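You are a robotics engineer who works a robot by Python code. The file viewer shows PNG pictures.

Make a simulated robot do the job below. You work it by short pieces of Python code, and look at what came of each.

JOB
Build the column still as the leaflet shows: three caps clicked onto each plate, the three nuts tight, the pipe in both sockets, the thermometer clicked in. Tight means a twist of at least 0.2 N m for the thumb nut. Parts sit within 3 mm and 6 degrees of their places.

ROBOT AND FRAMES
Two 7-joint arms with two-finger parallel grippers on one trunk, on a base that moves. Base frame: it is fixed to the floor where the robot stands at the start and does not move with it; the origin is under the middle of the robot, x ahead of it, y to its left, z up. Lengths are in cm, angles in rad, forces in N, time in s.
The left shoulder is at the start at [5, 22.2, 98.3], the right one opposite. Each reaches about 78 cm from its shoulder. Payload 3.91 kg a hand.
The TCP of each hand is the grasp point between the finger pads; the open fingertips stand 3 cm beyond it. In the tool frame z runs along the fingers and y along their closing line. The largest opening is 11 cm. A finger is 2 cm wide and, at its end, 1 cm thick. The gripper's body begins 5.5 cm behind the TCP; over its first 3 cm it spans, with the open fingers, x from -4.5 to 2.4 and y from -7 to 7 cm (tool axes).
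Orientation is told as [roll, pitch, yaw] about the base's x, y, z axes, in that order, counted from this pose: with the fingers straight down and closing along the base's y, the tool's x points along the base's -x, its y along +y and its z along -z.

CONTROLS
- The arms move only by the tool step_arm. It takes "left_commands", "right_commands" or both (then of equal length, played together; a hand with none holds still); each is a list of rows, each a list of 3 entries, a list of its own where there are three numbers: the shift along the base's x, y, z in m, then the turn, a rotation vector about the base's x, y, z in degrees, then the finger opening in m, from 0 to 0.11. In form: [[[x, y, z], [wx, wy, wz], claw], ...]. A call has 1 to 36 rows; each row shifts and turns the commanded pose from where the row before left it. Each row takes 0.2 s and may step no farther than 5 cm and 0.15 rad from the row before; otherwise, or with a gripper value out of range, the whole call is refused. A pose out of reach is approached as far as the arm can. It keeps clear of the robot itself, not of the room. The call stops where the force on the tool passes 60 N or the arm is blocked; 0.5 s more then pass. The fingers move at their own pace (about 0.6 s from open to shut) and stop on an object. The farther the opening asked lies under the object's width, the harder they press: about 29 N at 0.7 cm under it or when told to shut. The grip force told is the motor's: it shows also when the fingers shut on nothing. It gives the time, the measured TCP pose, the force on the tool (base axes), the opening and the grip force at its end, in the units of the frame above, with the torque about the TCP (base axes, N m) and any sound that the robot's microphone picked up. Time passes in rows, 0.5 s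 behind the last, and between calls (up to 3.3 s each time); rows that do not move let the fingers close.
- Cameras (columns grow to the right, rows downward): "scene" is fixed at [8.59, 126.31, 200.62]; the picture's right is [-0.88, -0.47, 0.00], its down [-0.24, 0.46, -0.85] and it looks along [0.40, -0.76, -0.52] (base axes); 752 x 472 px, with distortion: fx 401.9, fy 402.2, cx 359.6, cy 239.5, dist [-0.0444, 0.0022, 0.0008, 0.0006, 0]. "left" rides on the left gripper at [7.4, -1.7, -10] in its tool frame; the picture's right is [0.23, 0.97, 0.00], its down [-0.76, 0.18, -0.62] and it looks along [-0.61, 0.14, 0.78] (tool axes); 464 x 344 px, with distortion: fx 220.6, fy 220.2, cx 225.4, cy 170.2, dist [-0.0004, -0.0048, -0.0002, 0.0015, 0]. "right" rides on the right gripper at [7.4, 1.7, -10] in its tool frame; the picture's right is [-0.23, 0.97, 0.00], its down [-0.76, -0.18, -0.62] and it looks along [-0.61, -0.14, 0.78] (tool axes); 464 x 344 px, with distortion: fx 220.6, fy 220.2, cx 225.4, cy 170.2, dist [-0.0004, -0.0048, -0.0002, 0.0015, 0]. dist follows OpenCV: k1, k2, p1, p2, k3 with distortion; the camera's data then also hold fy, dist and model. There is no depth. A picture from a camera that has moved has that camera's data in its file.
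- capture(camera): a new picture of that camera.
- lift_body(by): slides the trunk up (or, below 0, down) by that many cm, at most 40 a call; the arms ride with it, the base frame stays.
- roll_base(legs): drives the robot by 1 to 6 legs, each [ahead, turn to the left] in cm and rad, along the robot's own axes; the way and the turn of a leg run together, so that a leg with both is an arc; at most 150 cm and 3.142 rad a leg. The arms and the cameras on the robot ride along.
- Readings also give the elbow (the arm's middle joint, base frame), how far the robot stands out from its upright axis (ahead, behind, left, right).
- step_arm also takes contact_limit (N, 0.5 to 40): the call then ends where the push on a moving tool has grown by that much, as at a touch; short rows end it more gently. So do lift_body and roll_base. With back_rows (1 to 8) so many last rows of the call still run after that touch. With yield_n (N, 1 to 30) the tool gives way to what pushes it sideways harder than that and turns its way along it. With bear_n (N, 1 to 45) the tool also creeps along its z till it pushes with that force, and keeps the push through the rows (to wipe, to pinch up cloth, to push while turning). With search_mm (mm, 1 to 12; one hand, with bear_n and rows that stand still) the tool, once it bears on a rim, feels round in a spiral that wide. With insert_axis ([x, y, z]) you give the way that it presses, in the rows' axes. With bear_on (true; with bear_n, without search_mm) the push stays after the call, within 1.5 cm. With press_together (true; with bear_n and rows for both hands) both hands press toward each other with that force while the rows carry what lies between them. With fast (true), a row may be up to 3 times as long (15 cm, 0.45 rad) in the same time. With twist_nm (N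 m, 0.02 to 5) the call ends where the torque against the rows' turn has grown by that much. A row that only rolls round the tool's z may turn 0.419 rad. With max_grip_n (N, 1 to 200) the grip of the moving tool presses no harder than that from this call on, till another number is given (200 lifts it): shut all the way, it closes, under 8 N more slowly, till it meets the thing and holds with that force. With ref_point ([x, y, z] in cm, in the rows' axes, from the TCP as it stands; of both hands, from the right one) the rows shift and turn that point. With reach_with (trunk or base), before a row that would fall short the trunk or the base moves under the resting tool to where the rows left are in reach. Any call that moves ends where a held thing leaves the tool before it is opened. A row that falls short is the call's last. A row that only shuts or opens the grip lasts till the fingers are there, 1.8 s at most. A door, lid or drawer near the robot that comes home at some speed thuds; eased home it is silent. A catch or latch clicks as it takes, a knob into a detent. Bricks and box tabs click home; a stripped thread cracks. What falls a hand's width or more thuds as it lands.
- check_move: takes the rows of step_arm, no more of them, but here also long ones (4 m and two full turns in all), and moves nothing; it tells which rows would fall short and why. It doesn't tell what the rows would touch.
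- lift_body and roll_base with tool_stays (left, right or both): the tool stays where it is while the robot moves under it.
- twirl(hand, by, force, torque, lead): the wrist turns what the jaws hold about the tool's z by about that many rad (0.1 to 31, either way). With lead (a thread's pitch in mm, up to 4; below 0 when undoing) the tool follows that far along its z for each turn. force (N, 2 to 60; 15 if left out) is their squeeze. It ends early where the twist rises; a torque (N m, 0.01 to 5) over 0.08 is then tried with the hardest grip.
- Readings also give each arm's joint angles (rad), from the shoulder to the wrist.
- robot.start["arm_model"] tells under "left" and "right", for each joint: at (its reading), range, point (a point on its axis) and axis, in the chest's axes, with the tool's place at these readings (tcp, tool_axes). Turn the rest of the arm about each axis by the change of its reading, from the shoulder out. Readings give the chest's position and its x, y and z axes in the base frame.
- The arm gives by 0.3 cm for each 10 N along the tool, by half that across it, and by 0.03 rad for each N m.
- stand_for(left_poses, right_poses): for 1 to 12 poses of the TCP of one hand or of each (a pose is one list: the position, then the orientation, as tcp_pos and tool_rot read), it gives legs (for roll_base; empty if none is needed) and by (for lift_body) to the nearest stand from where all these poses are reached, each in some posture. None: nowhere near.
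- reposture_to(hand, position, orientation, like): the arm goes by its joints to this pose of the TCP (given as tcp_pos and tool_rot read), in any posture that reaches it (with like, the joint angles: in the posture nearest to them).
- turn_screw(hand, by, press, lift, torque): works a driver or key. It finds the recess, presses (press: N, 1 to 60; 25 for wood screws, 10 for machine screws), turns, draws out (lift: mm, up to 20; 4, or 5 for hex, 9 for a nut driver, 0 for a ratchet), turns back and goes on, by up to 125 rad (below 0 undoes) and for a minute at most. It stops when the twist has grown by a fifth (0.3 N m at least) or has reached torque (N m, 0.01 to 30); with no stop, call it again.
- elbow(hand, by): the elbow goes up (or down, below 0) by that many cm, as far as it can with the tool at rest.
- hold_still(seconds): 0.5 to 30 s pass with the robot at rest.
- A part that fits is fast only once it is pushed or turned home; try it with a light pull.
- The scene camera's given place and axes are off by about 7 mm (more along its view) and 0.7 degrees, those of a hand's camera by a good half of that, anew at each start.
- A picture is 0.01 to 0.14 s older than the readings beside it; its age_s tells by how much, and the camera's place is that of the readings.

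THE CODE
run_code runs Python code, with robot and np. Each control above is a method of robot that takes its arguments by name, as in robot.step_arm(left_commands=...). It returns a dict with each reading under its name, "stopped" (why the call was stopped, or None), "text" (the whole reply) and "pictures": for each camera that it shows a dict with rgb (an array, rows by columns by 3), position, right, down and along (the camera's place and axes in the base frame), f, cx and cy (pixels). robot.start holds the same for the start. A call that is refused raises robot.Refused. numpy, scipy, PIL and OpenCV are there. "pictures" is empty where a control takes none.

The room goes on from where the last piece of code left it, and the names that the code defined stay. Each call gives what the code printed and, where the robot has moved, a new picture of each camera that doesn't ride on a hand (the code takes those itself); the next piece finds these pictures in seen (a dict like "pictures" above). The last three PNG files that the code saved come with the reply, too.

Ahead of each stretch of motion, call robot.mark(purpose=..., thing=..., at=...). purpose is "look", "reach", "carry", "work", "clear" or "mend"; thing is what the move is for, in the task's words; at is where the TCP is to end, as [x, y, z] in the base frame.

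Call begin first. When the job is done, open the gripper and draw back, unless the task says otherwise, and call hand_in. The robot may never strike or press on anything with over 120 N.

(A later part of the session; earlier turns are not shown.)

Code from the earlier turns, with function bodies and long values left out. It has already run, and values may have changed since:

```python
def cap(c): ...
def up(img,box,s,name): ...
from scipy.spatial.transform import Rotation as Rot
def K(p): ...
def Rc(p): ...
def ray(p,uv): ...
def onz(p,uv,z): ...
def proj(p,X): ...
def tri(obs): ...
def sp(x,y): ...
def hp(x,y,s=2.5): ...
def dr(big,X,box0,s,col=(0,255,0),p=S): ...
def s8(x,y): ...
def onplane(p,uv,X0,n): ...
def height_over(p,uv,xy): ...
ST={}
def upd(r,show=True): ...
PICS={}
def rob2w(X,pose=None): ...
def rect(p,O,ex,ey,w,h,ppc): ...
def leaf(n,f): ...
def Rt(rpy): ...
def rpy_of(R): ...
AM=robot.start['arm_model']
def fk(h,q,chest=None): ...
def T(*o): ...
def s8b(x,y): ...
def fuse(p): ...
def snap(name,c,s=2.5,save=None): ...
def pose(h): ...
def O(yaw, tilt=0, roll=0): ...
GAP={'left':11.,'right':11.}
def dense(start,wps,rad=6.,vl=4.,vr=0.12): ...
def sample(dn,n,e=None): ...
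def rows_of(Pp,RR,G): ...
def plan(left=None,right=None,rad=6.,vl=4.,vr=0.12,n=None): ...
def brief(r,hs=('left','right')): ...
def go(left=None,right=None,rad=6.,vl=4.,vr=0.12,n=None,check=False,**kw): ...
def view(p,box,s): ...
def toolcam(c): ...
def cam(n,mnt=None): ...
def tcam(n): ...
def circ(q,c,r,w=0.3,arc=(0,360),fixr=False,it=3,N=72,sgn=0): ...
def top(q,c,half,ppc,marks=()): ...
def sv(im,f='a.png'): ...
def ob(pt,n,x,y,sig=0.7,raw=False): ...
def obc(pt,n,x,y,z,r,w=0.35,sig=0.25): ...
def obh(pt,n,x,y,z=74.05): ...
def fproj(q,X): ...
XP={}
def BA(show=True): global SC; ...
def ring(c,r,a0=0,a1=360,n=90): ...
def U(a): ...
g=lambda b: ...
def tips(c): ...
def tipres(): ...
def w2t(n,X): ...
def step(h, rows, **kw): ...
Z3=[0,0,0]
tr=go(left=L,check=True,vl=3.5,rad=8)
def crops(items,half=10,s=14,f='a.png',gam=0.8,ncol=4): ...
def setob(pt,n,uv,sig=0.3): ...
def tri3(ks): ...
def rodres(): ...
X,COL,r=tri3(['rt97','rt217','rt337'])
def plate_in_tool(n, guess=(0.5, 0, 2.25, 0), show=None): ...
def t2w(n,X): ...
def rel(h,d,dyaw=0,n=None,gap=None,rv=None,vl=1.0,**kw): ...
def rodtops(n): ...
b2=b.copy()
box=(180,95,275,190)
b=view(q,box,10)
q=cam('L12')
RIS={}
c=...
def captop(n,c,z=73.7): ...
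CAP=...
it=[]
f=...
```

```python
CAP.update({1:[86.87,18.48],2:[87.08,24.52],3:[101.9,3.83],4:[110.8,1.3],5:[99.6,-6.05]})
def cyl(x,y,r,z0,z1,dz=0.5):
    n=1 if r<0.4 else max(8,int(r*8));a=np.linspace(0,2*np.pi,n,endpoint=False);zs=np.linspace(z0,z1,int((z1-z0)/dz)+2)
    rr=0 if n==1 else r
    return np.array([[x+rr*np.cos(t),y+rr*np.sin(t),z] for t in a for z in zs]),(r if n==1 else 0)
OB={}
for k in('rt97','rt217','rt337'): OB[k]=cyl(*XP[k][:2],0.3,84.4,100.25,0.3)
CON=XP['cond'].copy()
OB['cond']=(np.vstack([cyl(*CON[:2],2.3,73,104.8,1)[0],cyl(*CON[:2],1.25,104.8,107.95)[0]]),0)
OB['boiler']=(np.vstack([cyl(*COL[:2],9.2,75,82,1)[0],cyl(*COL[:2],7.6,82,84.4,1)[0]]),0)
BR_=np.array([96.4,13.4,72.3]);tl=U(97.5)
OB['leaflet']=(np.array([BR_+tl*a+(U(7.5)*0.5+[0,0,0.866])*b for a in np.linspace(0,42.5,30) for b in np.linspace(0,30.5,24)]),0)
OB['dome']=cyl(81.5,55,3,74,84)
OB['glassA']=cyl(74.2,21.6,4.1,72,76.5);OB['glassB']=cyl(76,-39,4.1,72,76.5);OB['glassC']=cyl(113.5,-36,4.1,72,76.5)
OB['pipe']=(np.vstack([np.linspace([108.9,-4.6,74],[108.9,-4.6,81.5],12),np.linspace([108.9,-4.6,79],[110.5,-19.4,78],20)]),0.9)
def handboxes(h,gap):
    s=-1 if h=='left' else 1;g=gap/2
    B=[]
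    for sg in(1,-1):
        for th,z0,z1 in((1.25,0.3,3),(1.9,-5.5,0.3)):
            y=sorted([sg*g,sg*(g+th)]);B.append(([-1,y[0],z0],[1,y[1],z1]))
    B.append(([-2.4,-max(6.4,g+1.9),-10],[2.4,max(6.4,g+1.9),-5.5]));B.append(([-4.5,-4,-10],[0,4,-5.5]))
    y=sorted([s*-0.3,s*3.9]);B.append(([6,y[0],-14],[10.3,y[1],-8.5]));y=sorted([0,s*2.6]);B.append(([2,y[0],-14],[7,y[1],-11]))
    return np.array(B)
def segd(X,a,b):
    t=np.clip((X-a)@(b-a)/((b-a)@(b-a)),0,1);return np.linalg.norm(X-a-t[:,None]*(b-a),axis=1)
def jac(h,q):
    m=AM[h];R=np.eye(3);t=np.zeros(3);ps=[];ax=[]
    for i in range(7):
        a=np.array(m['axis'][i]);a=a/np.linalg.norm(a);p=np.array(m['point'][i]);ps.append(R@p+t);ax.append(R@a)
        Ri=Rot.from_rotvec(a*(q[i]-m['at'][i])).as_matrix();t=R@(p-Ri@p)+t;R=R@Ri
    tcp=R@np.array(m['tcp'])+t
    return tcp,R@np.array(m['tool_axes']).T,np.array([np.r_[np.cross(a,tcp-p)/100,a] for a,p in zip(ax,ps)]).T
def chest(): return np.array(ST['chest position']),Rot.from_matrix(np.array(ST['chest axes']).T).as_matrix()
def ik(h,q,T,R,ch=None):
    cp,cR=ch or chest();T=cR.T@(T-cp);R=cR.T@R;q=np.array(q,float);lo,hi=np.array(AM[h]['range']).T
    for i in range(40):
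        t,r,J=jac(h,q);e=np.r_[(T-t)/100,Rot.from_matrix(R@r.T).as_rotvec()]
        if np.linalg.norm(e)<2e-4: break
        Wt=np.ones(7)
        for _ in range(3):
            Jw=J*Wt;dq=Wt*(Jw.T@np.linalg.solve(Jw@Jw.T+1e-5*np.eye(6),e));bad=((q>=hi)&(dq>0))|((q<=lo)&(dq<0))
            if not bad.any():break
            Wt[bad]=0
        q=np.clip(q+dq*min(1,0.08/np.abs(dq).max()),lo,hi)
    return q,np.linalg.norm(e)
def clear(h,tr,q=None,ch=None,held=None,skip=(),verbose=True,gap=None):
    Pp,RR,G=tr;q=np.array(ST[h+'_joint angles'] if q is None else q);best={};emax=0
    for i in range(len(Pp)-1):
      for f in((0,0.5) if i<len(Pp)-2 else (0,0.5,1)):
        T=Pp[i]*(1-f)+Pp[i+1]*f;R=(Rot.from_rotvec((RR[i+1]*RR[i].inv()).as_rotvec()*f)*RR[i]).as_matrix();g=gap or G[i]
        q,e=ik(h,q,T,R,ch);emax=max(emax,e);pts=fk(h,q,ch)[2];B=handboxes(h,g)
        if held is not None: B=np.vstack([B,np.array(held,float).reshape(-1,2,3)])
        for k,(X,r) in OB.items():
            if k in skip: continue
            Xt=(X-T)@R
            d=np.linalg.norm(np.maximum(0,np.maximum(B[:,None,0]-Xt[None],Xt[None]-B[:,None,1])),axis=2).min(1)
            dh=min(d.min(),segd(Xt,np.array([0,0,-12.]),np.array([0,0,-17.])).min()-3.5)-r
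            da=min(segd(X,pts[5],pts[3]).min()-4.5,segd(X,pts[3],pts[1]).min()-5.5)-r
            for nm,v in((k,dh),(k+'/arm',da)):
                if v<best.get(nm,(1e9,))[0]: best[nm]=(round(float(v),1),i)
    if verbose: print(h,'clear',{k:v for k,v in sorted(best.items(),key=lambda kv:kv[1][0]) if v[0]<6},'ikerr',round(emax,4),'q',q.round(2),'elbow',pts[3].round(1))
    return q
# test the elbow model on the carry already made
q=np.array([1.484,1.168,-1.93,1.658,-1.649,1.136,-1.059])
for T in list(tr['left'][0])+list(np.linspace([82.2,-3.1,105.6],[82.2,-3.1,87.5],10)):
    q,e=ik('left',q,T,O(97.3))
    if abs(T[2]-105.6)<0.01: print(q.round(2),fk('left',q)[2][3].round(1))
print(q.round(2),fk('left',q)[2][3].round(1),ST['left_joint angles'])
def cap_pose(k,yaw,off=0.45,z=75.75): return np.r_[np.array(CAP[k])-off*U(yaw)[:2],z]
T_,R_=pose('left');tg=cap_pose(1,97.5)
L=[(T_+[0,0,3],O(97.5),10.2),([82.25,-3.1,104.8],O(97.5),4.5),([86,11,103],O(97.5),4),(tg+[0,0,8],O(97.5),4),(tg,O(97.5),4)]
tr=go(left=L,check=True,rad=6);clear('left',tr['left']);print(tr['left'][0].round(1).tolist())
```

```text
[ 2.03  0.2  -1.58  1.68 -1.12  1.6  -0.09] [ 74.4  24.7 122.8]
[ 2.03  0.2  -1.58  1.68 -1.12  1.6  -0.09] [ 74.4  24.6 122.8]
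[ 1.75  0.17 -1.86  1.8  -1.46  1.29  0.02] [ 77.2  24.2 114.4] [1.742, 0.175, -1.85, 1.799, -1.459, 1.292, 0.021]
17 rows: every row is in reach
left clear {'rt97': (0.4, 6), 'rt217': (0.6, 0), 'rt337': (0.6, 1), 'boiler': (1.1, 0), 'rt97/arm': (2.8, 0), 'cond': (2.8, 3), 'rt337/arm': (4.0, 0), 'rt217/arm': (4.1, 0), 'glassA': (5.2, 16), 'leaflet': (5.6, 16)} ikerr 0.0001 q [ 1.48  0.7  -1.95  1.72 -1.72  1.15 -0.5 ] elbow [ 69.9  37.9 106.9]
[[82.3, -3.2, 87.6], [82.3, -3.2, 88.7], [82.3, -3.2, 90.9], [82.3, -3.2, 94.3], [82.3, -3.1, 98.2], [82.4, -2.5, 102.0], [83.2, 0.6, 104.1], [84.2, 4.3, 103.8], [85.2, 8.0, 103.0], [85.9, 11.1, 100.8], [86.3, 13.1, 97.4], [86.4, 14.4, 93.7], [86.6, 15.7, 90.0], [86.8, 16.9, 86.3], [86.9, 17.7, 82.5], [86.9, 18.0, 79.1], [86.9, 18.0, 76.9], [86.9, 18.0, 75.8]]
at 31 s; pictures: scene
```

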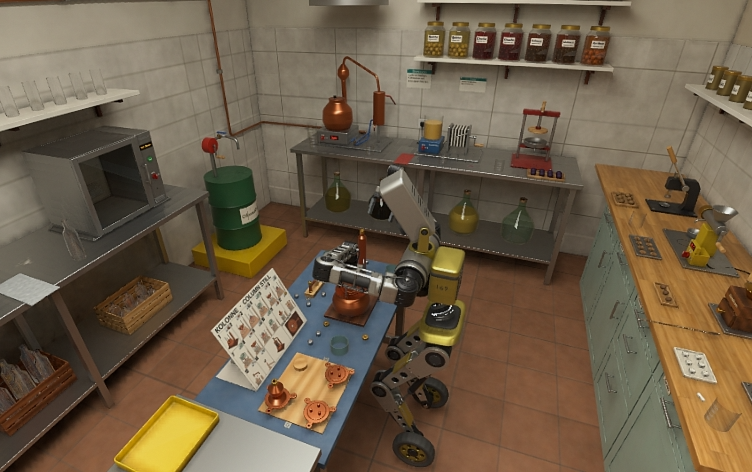

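```python
_dense=dense
def dense(start,wps,rad=6.,vl=4.,vr=0.12):
    pts,sl,s,m=_dense(start,wps,rad,vl,vr)
    mid=(pts[1:,:3]+pts[:-1,:3])/2;dl=np.linalg.norm(np.diff(pts[:,:3],axis=0),axis=1)
    dc=np.linalg.norm(mid[:,:2]-COL[:2],axis=1)
    w=np.clip((9-dc)/4,0,1)*np.clip((101-mid[:,2])/5,0,1)
    v=vl*(1-w)+min(vl,2.0)*w
    return pts,sl,np.r_[0,np.cumsum(np.maximum(np.diff(s),dl/v))],m
L=[(T_+[0,0,3],O(97.5),10.2),([82.25,-3.1,106.5],O(97.5),4.5),([86,12,104],O(97.5),4),(tg+[0,0,8],O(97.5),4),(tg,O(97.5),4)]
cm,tr=plan(left=L);clear('left',tr['left'])
robot.mark(purpose='reach',thing='first cap',at=tg.tolist())
go(left=L)
snap('L13','left');print(pose('left')[0],tg)
def cap_in_tool(n,guess,zt):
    q=tcam(n);f=circ(q,np.r_[guess[:2],zt],0.82,0.3);return f
print(cap_in_tool('L13',[-0.45,0],2.0))
```

```text
left clear {'rt217': (0.6, 0), 'rt337': (0.6, 1), 'rt97': (0.9, 5), 'boiler': (1.1, 0), 'rt97/arm': (2.8, 0), 'cond': (2.8, 5), 'rt337/arm': (4.0, 0), 'rt217/arm': (4.1, 0), 'glassA': (5.2, 20), 'leaflet': (5.6, 20)} ikerr 0.0001 q [ 1.47  0.7  -1.94  1.72 -1.72  1.15 -0.5 ] elbow [ 69.8  38.  106.7]
t 35.9 stopped: None
  left [86.98, 18.03, 75.94] [ 0.   0.3 97.5] F [0.8, -0.4, 0.1] M [0.01, 0.01, -0.01] gap 3.96 grip 0.0 elb [69.77, 37.97, 106.59] q [1.452, 0.712, -1.92, 1.719, -1.733, 1.162, -0.51]
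  > left joints allow a turn about the tool's z of: [2.443, -3.491]
  chest [46.34, -5.5, 110.05]
[87.01843653 18.12199468 75.86314548] [86.92873679 18.03384981 75.75      ]
(array([-0.31756649,  0.02784372,  2.        ]), np.float64(0.7988120749264491), 0.007759198672151801, array([226.09080645, 152.18728404]))
at 36 s; pictures: scene, l.png
```

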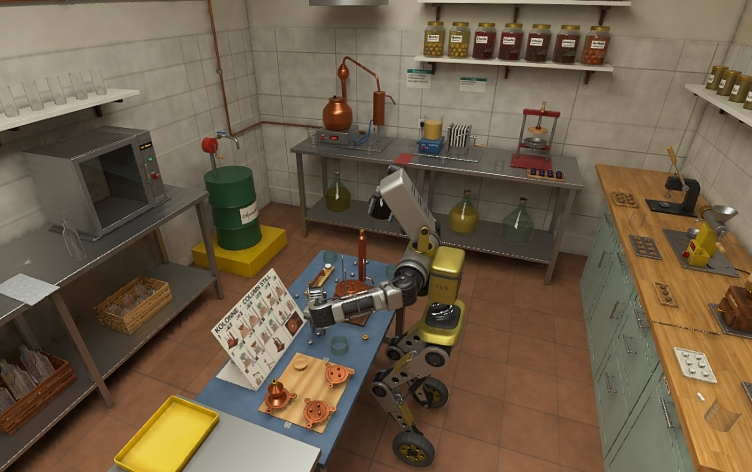

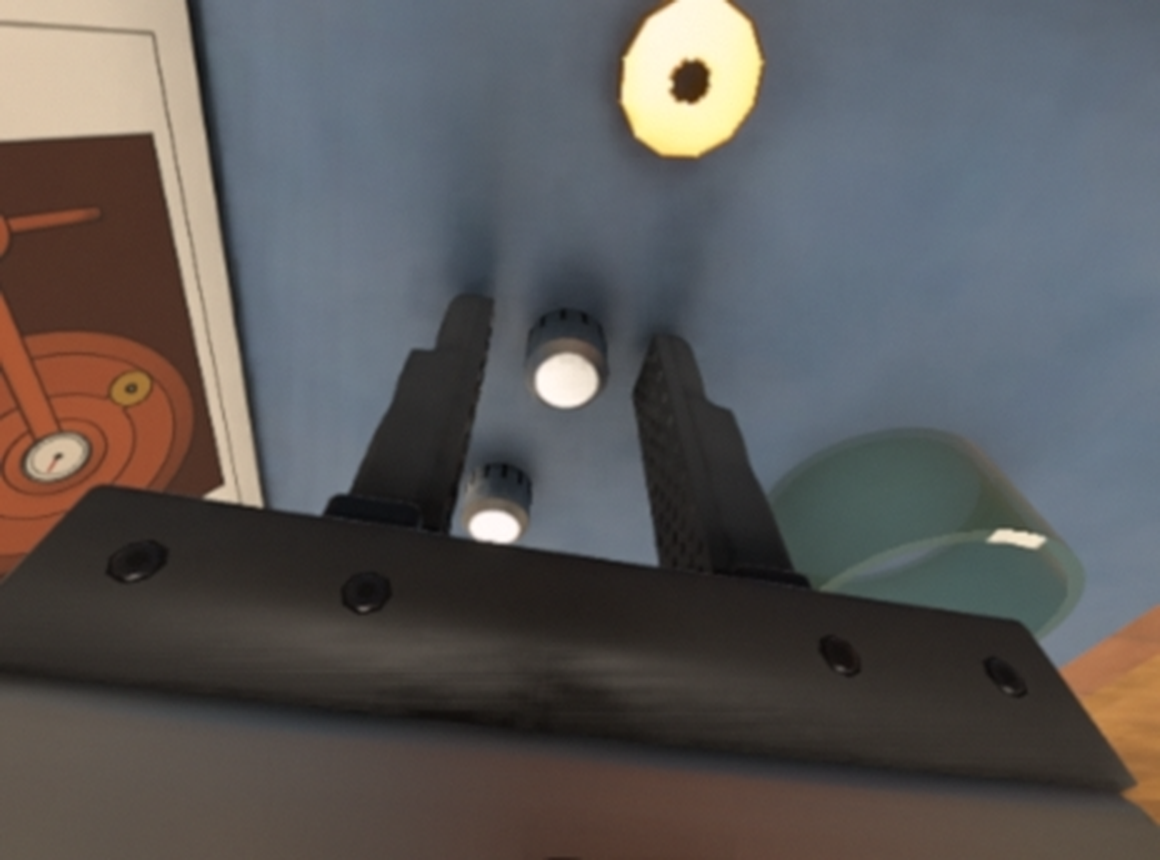

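```python
T_,R_=pose('left');d=R_@np.array([0.06,0.03,0.1])
robot.mark(purpose='reach',thing='first cap',at=(T_+d).tolist())
step('left',[(d,Z3,2.8),(Z3,Z3,1.2),(Z3,Z3,1.2)],max_grip_n=30)
p=snap('L14','left');print(pose('left')[0])
def cap_fit(n,guess,show=None):
    q=tcam(n);f=circ(q,guess,0.82,0.3);f=circ(q,f[0],f[1],0.12)
    t=q['position'];c=t+(f[0]-t)*(guess[2]-t[2])/(f[0][2]-t[2]);print('cap top',c.round(3),'r',round(f[1],3),'rms',round(f[2],3))
    if show:
        u=proj(q,c)[0].round().astype(int);box=(u[0]-35,u[1]-45,u[0]+35,u[1]+25);b=view(q,box,12);b=(255*(b/255.)**0.7).astype(np.uint8)
        dr(b,ring(c,f[1]),box[:2],12,(0,255,0),q);dr(b,ring(c+[0,0,0.25],1.1),box[:2],12,(255,255,0),q);dr(b,ring(c+[0,0,1.75],1.1,-100,80),box[:2],12,(0,255,255),q);sv(b,show)
    return c
zt=p['T'][2]-73.75;ct=cap_fit('L14',np.array([-0.4,0,zt]),'a.png')
tg=RIS[157.5]-O(97.5)@np.r_[ct[:2],0];tg[2]=86.34+ct[2]+1.75+0.8;print(tg)
T_,R_=pose('left')
L=[(T_+[0,0,8],O(97.5)),([85.5,14,106],O(97.5)),(np.r_[tg[:2],108],O(97.5)),(tg,O(97.5))]
CAPBOX=[[-1.6,-1.1,2],[0.7,1.1,3.85]]
cm,tr=plan(left=L,rad=7);clear('left',tr['left'],held=CAPBOX,gap=2.2);print(tr['left'][0].round(1).tolist())
```

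```text
t 37.3 stopped: None
  left [86.93, 18.03, 75.8] [-0.1  0.3 97.5] F [-1.2, 0.7, 2.2] M [0.0, 0.01, -0.02] gap 2.11 grip 27.7 elb [69.71, 38.02, 106.32] q [1.449, 0.712, -1.922, 1.723, -1.738, 1.159, -0.506]
  > left_mean force: [0.43, -0.27, 1.28]
  > right_mean force: [0.44, -0.18, 0.04]
  > left joints allow a turn about the tool's z of: [2.443, -3.491]
  chest [46.33, -5.51, 110.05]
[86.98220798 18.05942646 75.76387227]
cap top [-0.353 -0.022  2.014] r 0.809 rms 0.008
[80.53924846 -3.16249261 90.90387227]
left clear {'rt97': (0.6, 17), 'rt217': (0.9, 19), 'rt337': (1.0, 19), 'cond': (3.0, 16), 'boiler': (4.2, 0), 'glassA': (5.3, 0)} ikerr 0.0001 q [ 1.8   0.2  -1.8   1.87 -1.41  1.34  0.06] elbow [ 76.7  24.7 116.3]
[[87.0, 18.1, 75.8], [87.0, 18.1, 76.9], [87.0, 18.0, 79.1], [86.9, 17.9, 82.4], [86.8, 17.5, 86.3], [86.6, 16.9, 90.2], [86.3, 16.2, 94.0], [86.0, 15.5, 97.8], [85.7, 14.6, 101.6], [85.1, 12.4, 104.7], [84.1, 9.1, 106.4], [83.0, 5.4, 107.0], [81.9, 1.6, 107.3], [81.0, -1.7, 105.8], [80.6, -3.1, 102.3], [80.5, -3.2, 98.7], [80.5, -3.2, 96.2], [80.5, -3.2, 94.2], [80.5, -3.2, 92.6], [80.5, -3.2, 91.5], [80.5, -3.2, 90.9]]
at 37 s; pictures: scene, l.png, a.png
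```

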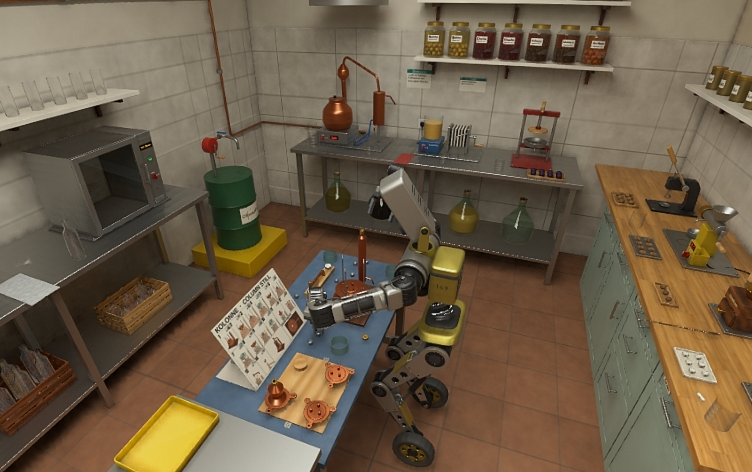

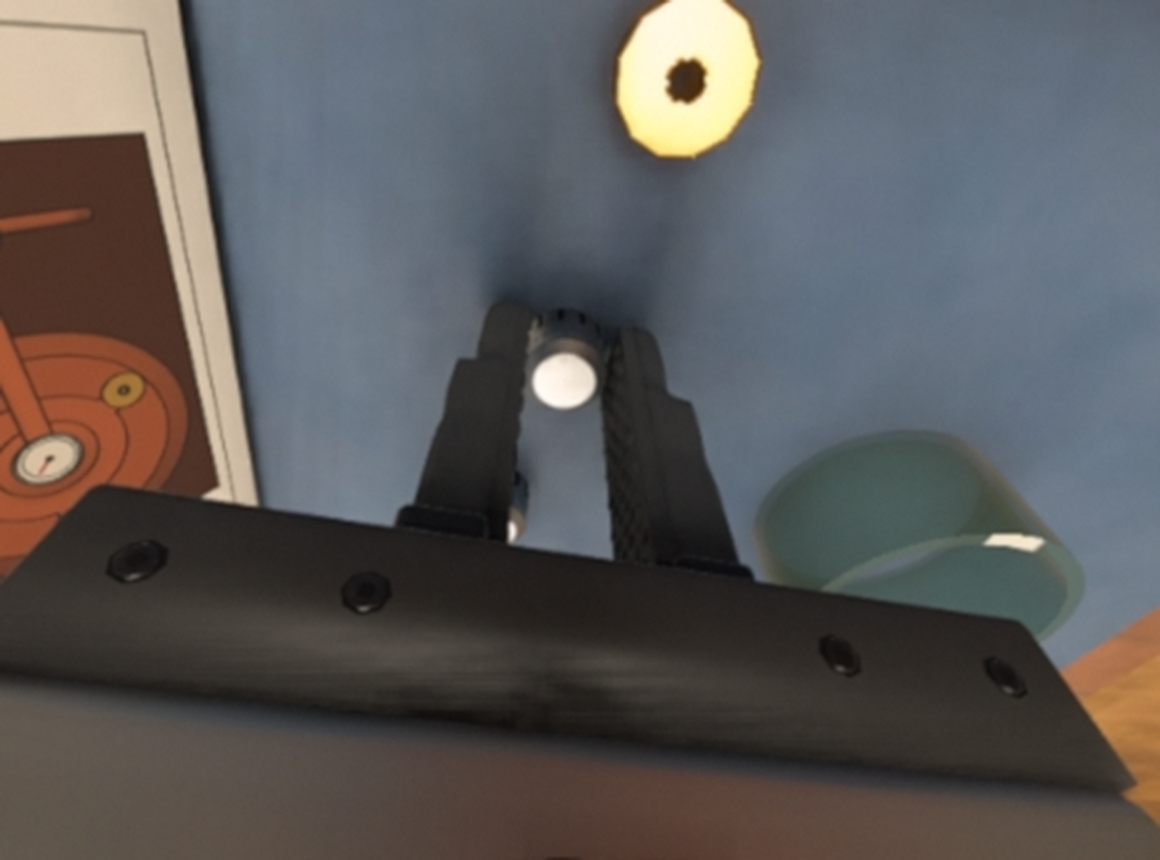

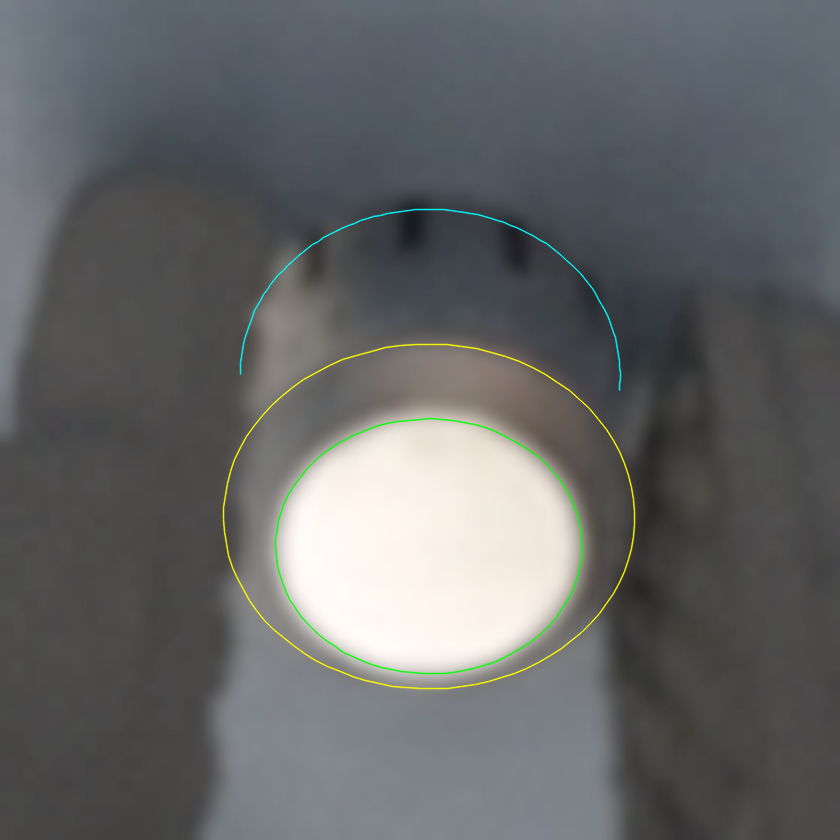

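```python
robot.mark(purpose='carry',thing='first cap',at=tg.tolist())
L=[(T_+[0,0,8],O(97.5)),([85.5,14,106],O(97.5)),(np.r_[tg[:2],108],O(97.5)),(np.r_[tg[:2],96.2],O(97.5))]
go(left=L,rad=7)
snap('L15','left',save=False)
def risers(n,ztop,show=False):
    q=cam(n);out={}
    for a in(277.5,37.5,157.5):
        c=np.r_[RIS[a][:2],ztop]
        try:
            f=circ(q,c,0.35,0.2,sgn=-1);f=circ(q,f[0],0.35,0.12,sgn=-1);out[a]=f;print(' riser',a,(f[0]-c).round(3),'r',round(f[1],3),'rms',round(f[2],3))
        except Exception as e: print(a,'fail')
    return out
f=risers('L15',86.34);ct=cap_fit('L15',ct);print('cap w',t2w('L15',ct).round(3),RIS[157.5].round(3))
sv(view(PICS['L15'],(150,40,310,200),6),'l.png')
```

```text
t 41.3 stopped: None
  left [80.51, -3.34, 96.05] [ 0.1 -0.3 97.5] F [-0.6, 0.4, 0.4] M [-0.01, 0.01, -0.02] gap 2.11 grip 27.5 elb [75.83, 24.73, 119.14] q [1.895, 0.206, -1.712, 1.855, -1.281, 1.421, 0.038]
  > left joints allow a turn about the tool's z of: [2.967, -3.665]
  chest [46.48, -5.44, 109.78]
 riser 277.5 [0.08  0.055 0.   ] r 0.345 rms 0.005
 riser 37.5 [0.09  0.035 0.   ] r 0.346 rms 0.009
 riser 157.5 [0.1   0.034 0.   ] r 0.345 rms 0.009
cap top [-0.34  -0.029  2.014] r 0.807 rms 0.006
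cap w [80.542 -2.874 94.026] [80.515 -2.809 86.34 ]
at 41 s; pictures: scene, l.png
```

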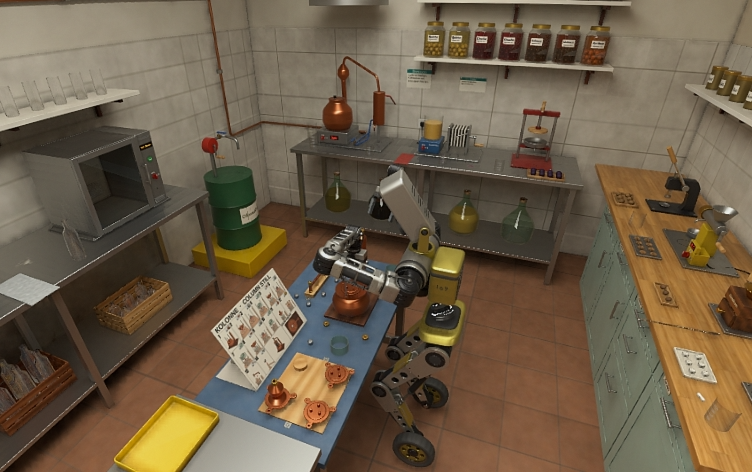

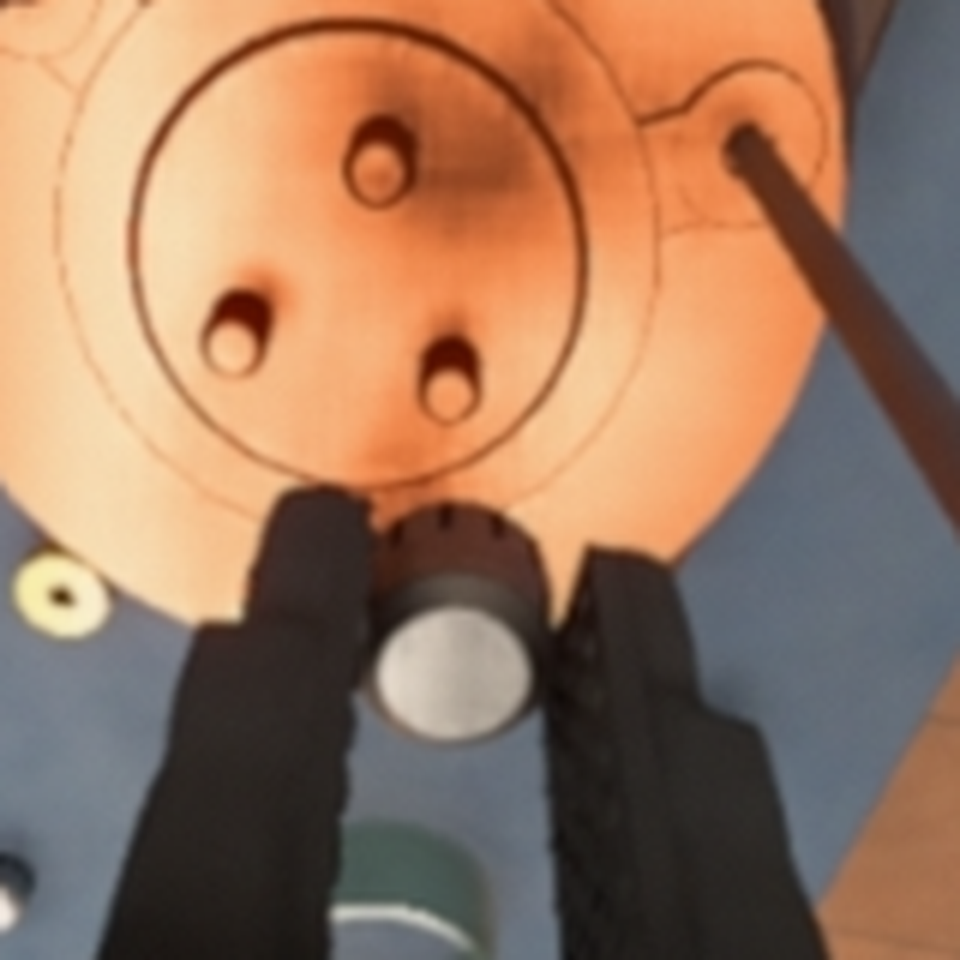

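```python
robot.mark(purpose='carry',thing='first cap',at=[80.6,-3.15,90.6])
rel('left',[0.07,0.10,-5.45],vl=0.6,contact_limit=6)
snap('L16','left',save=False);snap('R16','right',save=False)
f=risers('L16',86.34);ct=cap_fit('L16',ct);print('cap w',t2w('L16',ct).round(3),RIS[157.5].round(3))
sv(view(PICS['L16'],(150,40,310,200),6),'l.png');sv(view(PICS['R16'],(165,0,305,170),6),'b.png')
```

```text
t 44.2 stopped: None
  left [80.51, -3.0, 90.61] [ 0.1 -0.3 97.5] F [0.5, 0.1, 0.2] M [-0.01, 0.0, -0.01] gap 2.11 grip 28.2 elb [76.47, 24.75, 116.65] q [1.806, 0.192, -1.815, 1.873, -1.401, 1.321, 0.065]
  > left joints allow a turn about the tool's z of: [2.967, -3.665]
  chest [46.36, -5.44, 109.89]
 riser 277.5 [0.004 0.144 0.   ] r 0.34 rms 0.009
 riser 37.5 [0.019 0.165 0.   ] r 0.352 rms 0.008
 riser 157.5 [0.15  0.219 0.   ] r 0.389 rms 0.021
cap top [-0.342 -0.028  2.014] r 0.806 rms 0.006
cap w [80.553 -2.623 88.566] [80.515 -2.809 86.34 ]
at 44 s; pictures: scene, l.png, b.png
```

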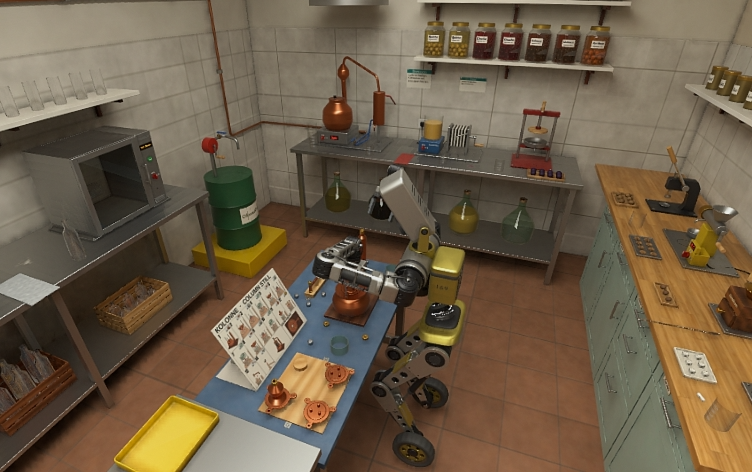

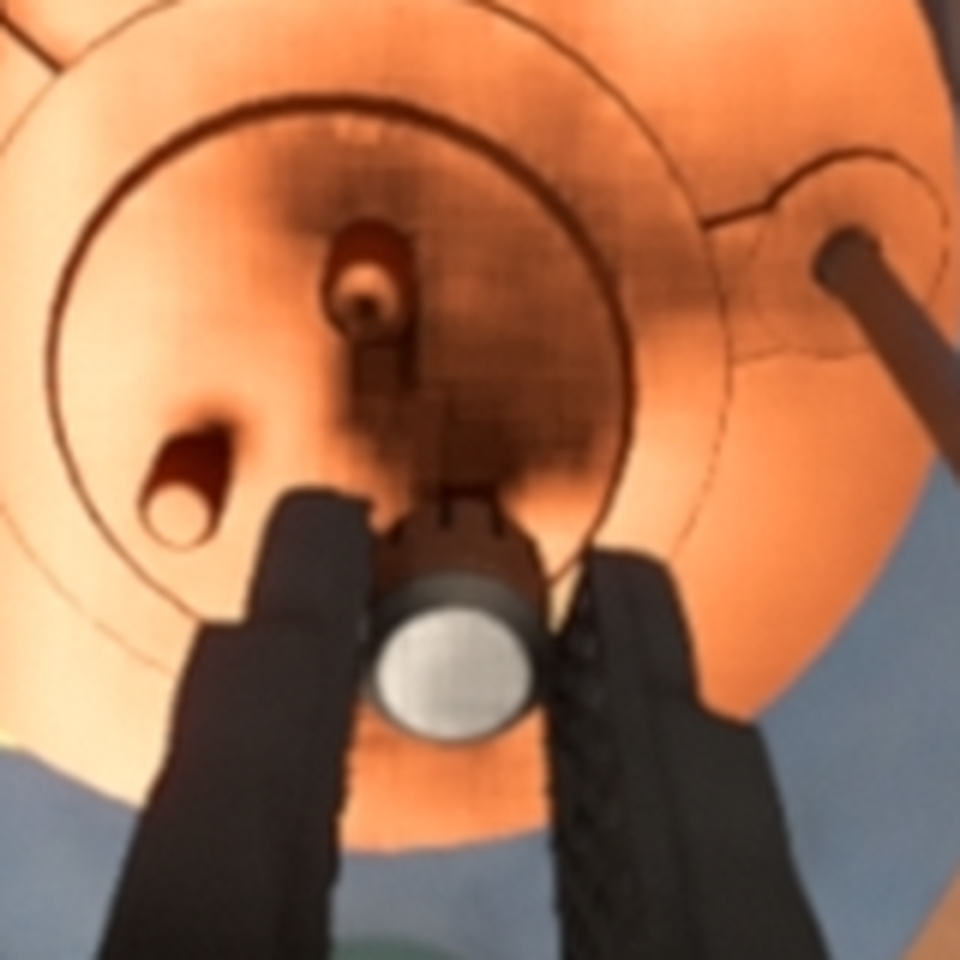

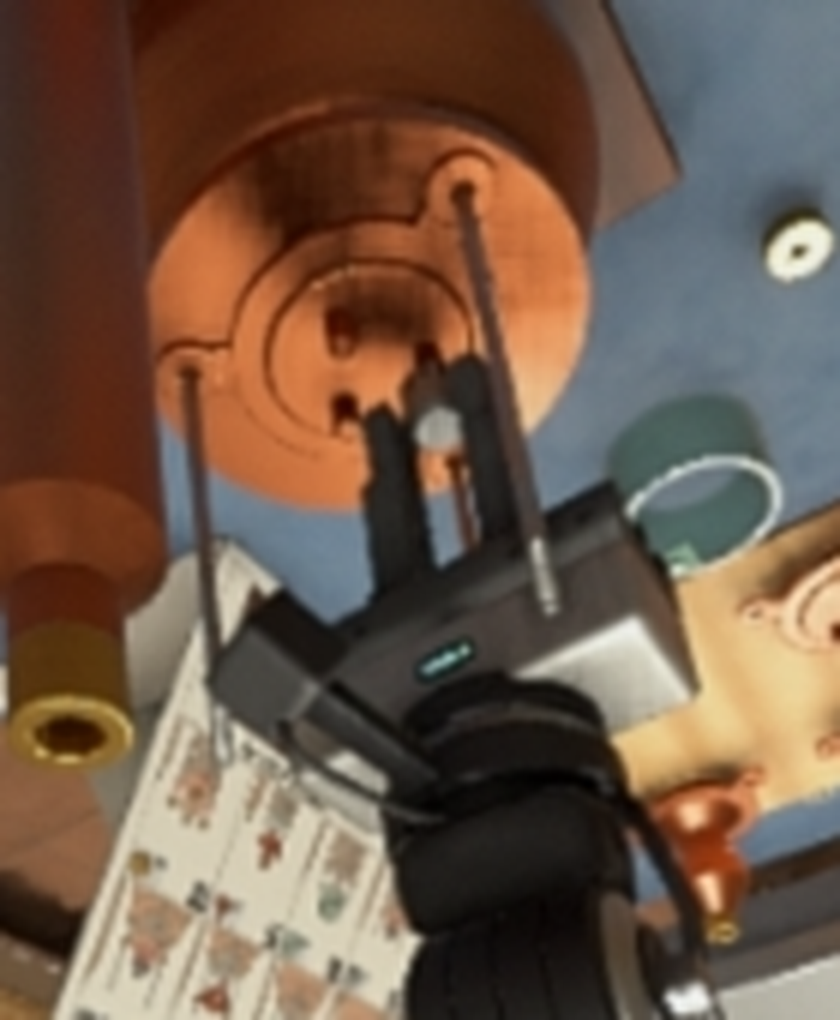

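```python
robot.mark(purpose='work',thing='first cap',at=[80.5,-3.1,88.9])
rows=[([-0.02,-0.03,-0.15],Z3,1.2)]+[([0,0,-0.25],Z3,1.2)]*4+[([0,0,-0.15],Z3,1.2)]*9
step('left',rows,contact_limit=18)
snap('L17','left',save=False);snap('R17','right',save=False)
f=risers('L17',86.34);ct2=cap_fit('L17',ct);print('cap w',t2w('L17',ct2).round(3),RIS[157.5].round(3))
sv(view(PICS['L17'],(150,40,310,200),6),'l.png');sv(view(PICS['R17'],(190,20,280,110),10),'b.png')
```

```text
t 47.3 stopped: None
  left [80.57, -3.22, 88.64] [-0.2 -0.3 97.5] F [-0.3, 2.8, 14.6] M [0.14, 0.0, 0.0] gap 2.13 grip 28.3 elb [77.13, 24.22, 115.64] q [1.773, 0.18, -1.845, 1.869, -1.447, 1.293, 0.08]
  > left joints allow a turn about the tool's z of: [2.967, -2.967]
  > heard: snap
  chest [46.36, -5.39, 110.02]
 riser 277.5 [0.082 0.069 0.   ] r 0.343 rms 0.012
 riser 37.5 [0.079 0.062 0.   ] r 0.349 rms 0.005
 riser 157.5 [0.047 0.12  0.   ] r 0.471 rms 0.022
cap top [-0.644  0.02   2.014] r 0.83 rms 0.009
cap w [80.484 -2.461 86.605] [80.515 -2.809 86.34 ]
at 47 s; pictures: scene, l.png, b.png
```

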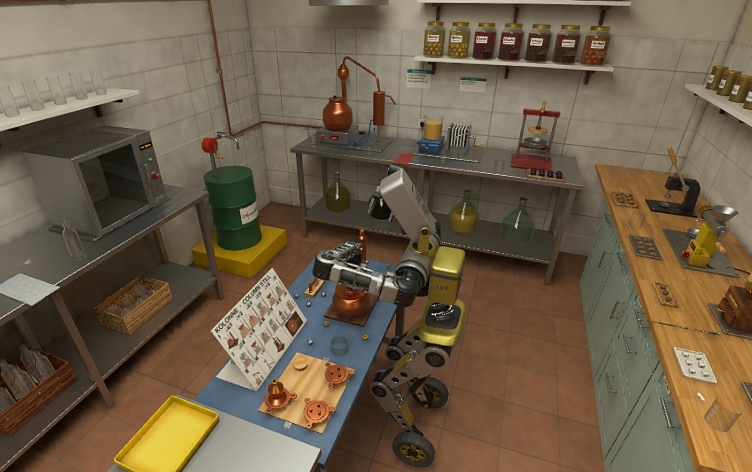

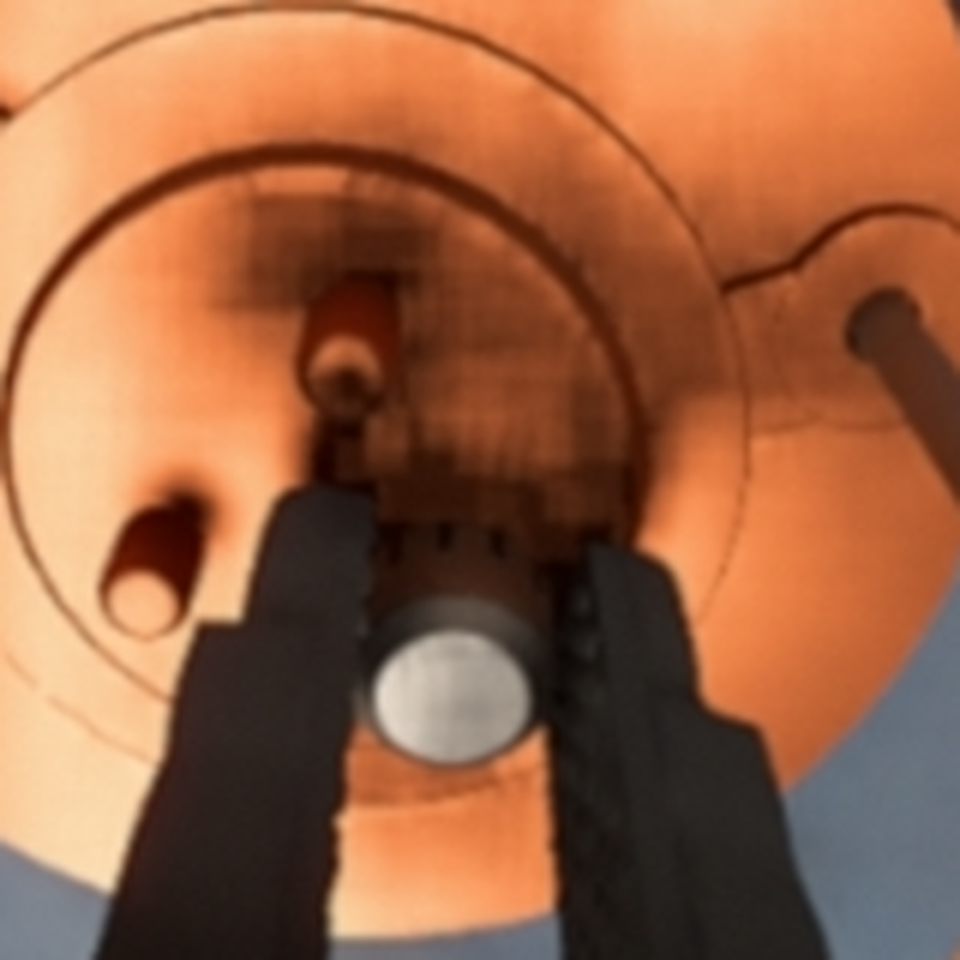

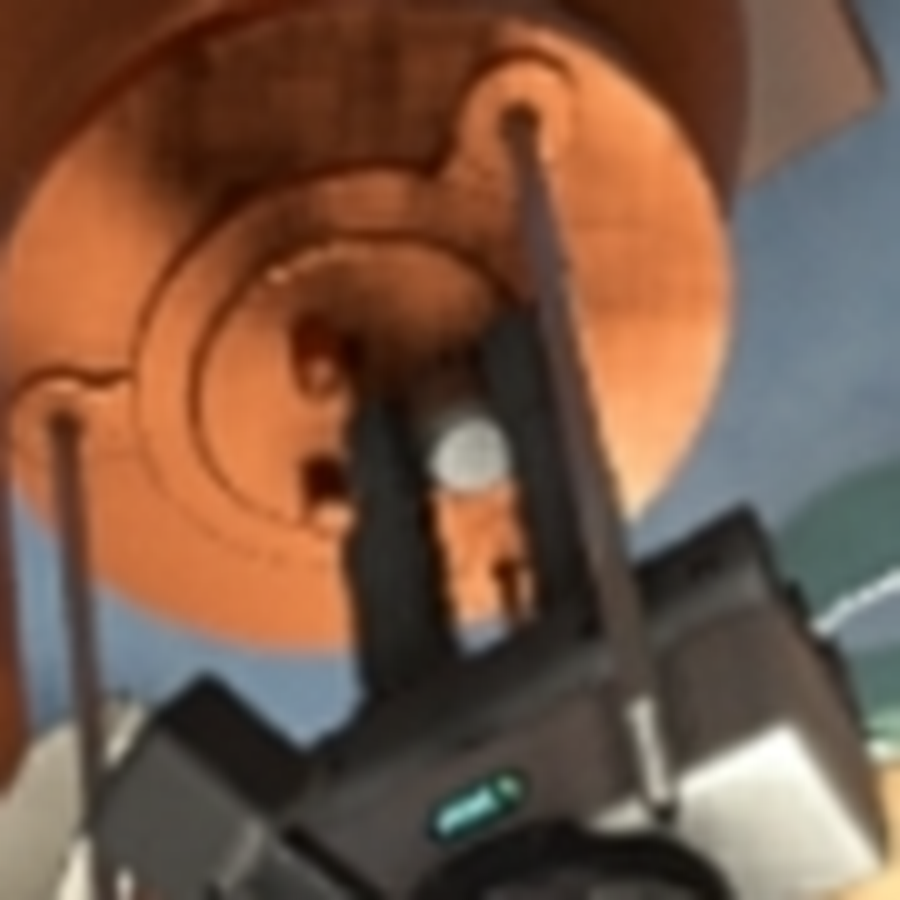

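```python
robot.mark(purpose='clear',thing='first cap',at=[80.5,-3.15,89.0])
step('left',[([0,0,0.3],Z3,1.2),([0,0,0.15],Z3,2.8),([0,0,0.15],Z3,2.8)])
snap('L18','left',save=False);snap('R18','right',save=False)
f=risers('L18',86.34)
q=cam('L18')
for z in(86.8,87.0,87.2):
    g=circ(q,np.r_[RIS[157.5][:2],z],0.81,0.25);print(z,(g[0]-RIS[157.5]).round(3),g[1])
sv(view(PICS['L18'],(150,40,310,200),6),'l.png')
T_,R_=pose('left');tg=cap_pose(2,-22.5)
L=[(T_+[0,0,3],O(97.5),2.8),(np.r_[T_[:2],107],O(97.5),3.5),([86,16,104],O(45),4),(tg+[0,0,7],O(-22.5),4),(tg,O(-22.5),4)]
tr=go(left=L,check=True,vr=0.135);clear('left',tr['left']);print(tr['left'][0].round(1).tolist(),np.round([np.degrees(rpy_of(r)[2]) for r in tr['left'][1].as_matrix()]))
```

```text
t 48.1 stopped: None
  left [80.42, -3.25, 88.52] [-0.2 -0.3 97.3] F [0.1, -0.3, -0.4] M [-0.01, 0.04, 0.0] gap 2.83 grip 0.1 elb [76.95, 24.08, 115.43] q [1.773, 0.178, -1.847, 1.871, -1.449, 1.293, 0.08]
  > left joints allow a turn about the tool's z of: [2.967, -2.967]
  chest [46.39, -5.36, 109.85]
 riser 277.5 [0.012 0.036 0.   ] r 0.347 rms 0.009
 riser 37.5 [0.022 0.016 0.   ] r 0.349 rms 0.006
 riser 157.5 [0.028 0.042 0.   ] r 0.408 rms 0.024
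86.8 [-0.038  0.176  0.46 ] 0.8197079070753857
87.0 [0.008 0.041 0.66 ] 0.8052498357674128
87.2 [ 0.054 -0.094  0.86 ] 0.790790570031874
27 rows: every row is in reach
left clear {'rt97': (0.7, 4), 'rt217': (0.8, 0), 'rt337': (0.9, 0), 'cond': (2.9, 0), 'boiler': (3.2, 0), 'rt97/arm': (3.9, 0), 'rt217/arm': (4.0, 0), 'leaflet': (5.7, 26), 'rt337/arm': (5.9, 0), 'glassA': (5.9, 26)} ikerr 0.0001 q [ 1.35  0.88 -1.78  1.7  -1.77  1.22 -2.79] elbow [ 65.5  41.4 105. ]
[[80.5, -3.2, 88.5], [80.5, -3.2, 89.1], [80.5, -3.2, 90.2], [80.5, -3.2, 91.9], [80.5, -3.2, 93.9], [80.5, -3.2, 95.9], [80.5, -3.2, 98.3], [80.5, -3.2, 101.8], [80.9, -1.7, 105.4], [81.4, 0.0, 106.1], [82.1, 2.4, 106.1], [82.9, 5.2, 105.7], [83.7, 8.0, 105.2], [84.5, 10.8, 104.8], [85.2, 13.4, 103.9], [85.7, 15.5, 102.5], [86.0, 17.0, 100.9], [86.2, 18.1, 98.8], [86.2, 19.1, 96.4], [86.3, 20.1, 93.9], [86.4, 21.1, 91.5], [86.5, 22.1, 89.1], [86.5, 23.0, 86.9], [86.6, 23.6, 85.1], [86.6, 24.2, 82.5], [86.7, 24.7, 79.2], [86.7, 24.7, 76.9], [86.7, 24.7, 75.8]] [ 97.  97.  97.  97.  98.  98.  98.  98.  98.  90.  82.  75.  67.  59.
  51.  44.  36.  28.  21.  13.   5.  -2. -10. -18. -22. -22. -22. -22.]
at 48 s; pictures: scene, l.png
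```

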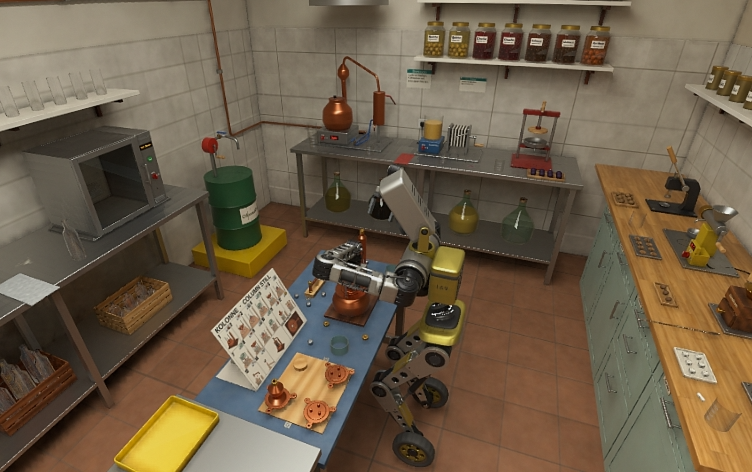

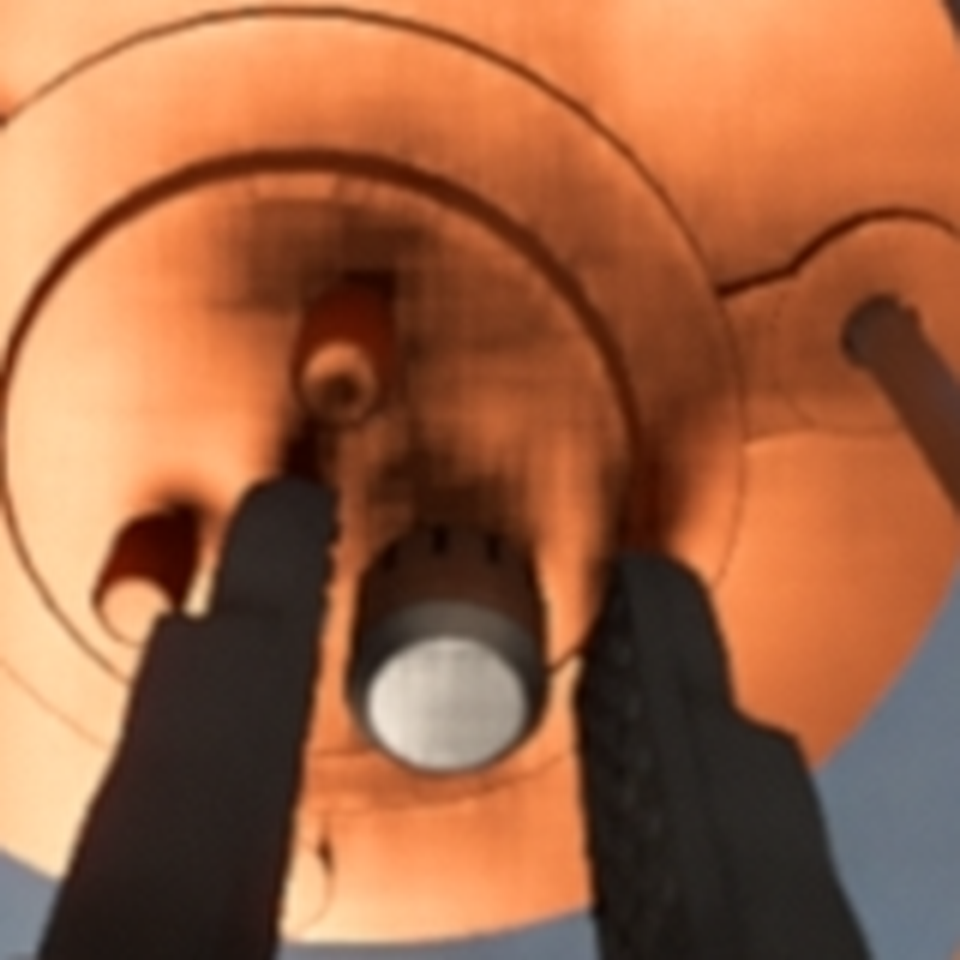

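```python
def yaw_of(R): return np.degrees(rpy_of(R)[2])
def leave(h,top=107,gap=None):
    T_,R_=pose(h);y=yaw_of(R_)
    return [(T_+[0,0,3],O(y),GAP[h]),(np.r_[T_[:2],top],O(y),gap or GAP[h])]
tg=cap_pose(2,37.5)
L=leave('left',gap=3.5)+[([86,17,104],O(60),4),(tg+[0,0,7],O(37.5),4),(tg,O(37.5),4)]
cm,tr=plan(left=L);clear('left',tr['left'])
robot.mark(purpose='reach',thing='second cap',at=tg.tolist())
go(left=L)
p=snap('L19','left');print(p['T'],tg);ct=cap_fit('L19',np.array([-0.45,0,p['T'][2]-73.75]))
```

```text
left clear {'rt97': (0.7, 4), 'rt217': (0.8, 0), 'rt337': (0.9, 0), 'cond': (2.9, 0), 'boiler': (3.2, 0), 'rt97/arm': (3.9, 0), 'rt217/arm': (4.0, 0), 'leaflet': (5.7, 21), 'rt337/arm': (5.9, 0)} ikerr 0.0001 q [ 1.39  0.87 -1.83  1.7  -1.75  1.2  -1.73] elbow [ 66.   41.1 105.6]
t 53.6 stopped: None
  left [86.9, 24.39, 75.95] [ 0.3  0.2 37.8] F [0.3, 0.0, 0.9] M [0.0, -0.01, 0.0] gap 3.99 grip 0.1 elb [65.9, 41.19, 105.39] q [1.41, 0.871, -1.836, 1.703, -1.731, 1.21, -1.731]
  > left joints allow a turn about the tool's z of: [1.222, -4.712]
  chest [46.36, -5.37, 109.49]
[86.92968591 24.44751044 75.89202927] [86.722991   24.24605736 75.75      ]
cap top [-0.209 -0.111  2.142] r 0.804 rms 0.013
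at 54 s; pictures: scene, l.png
```

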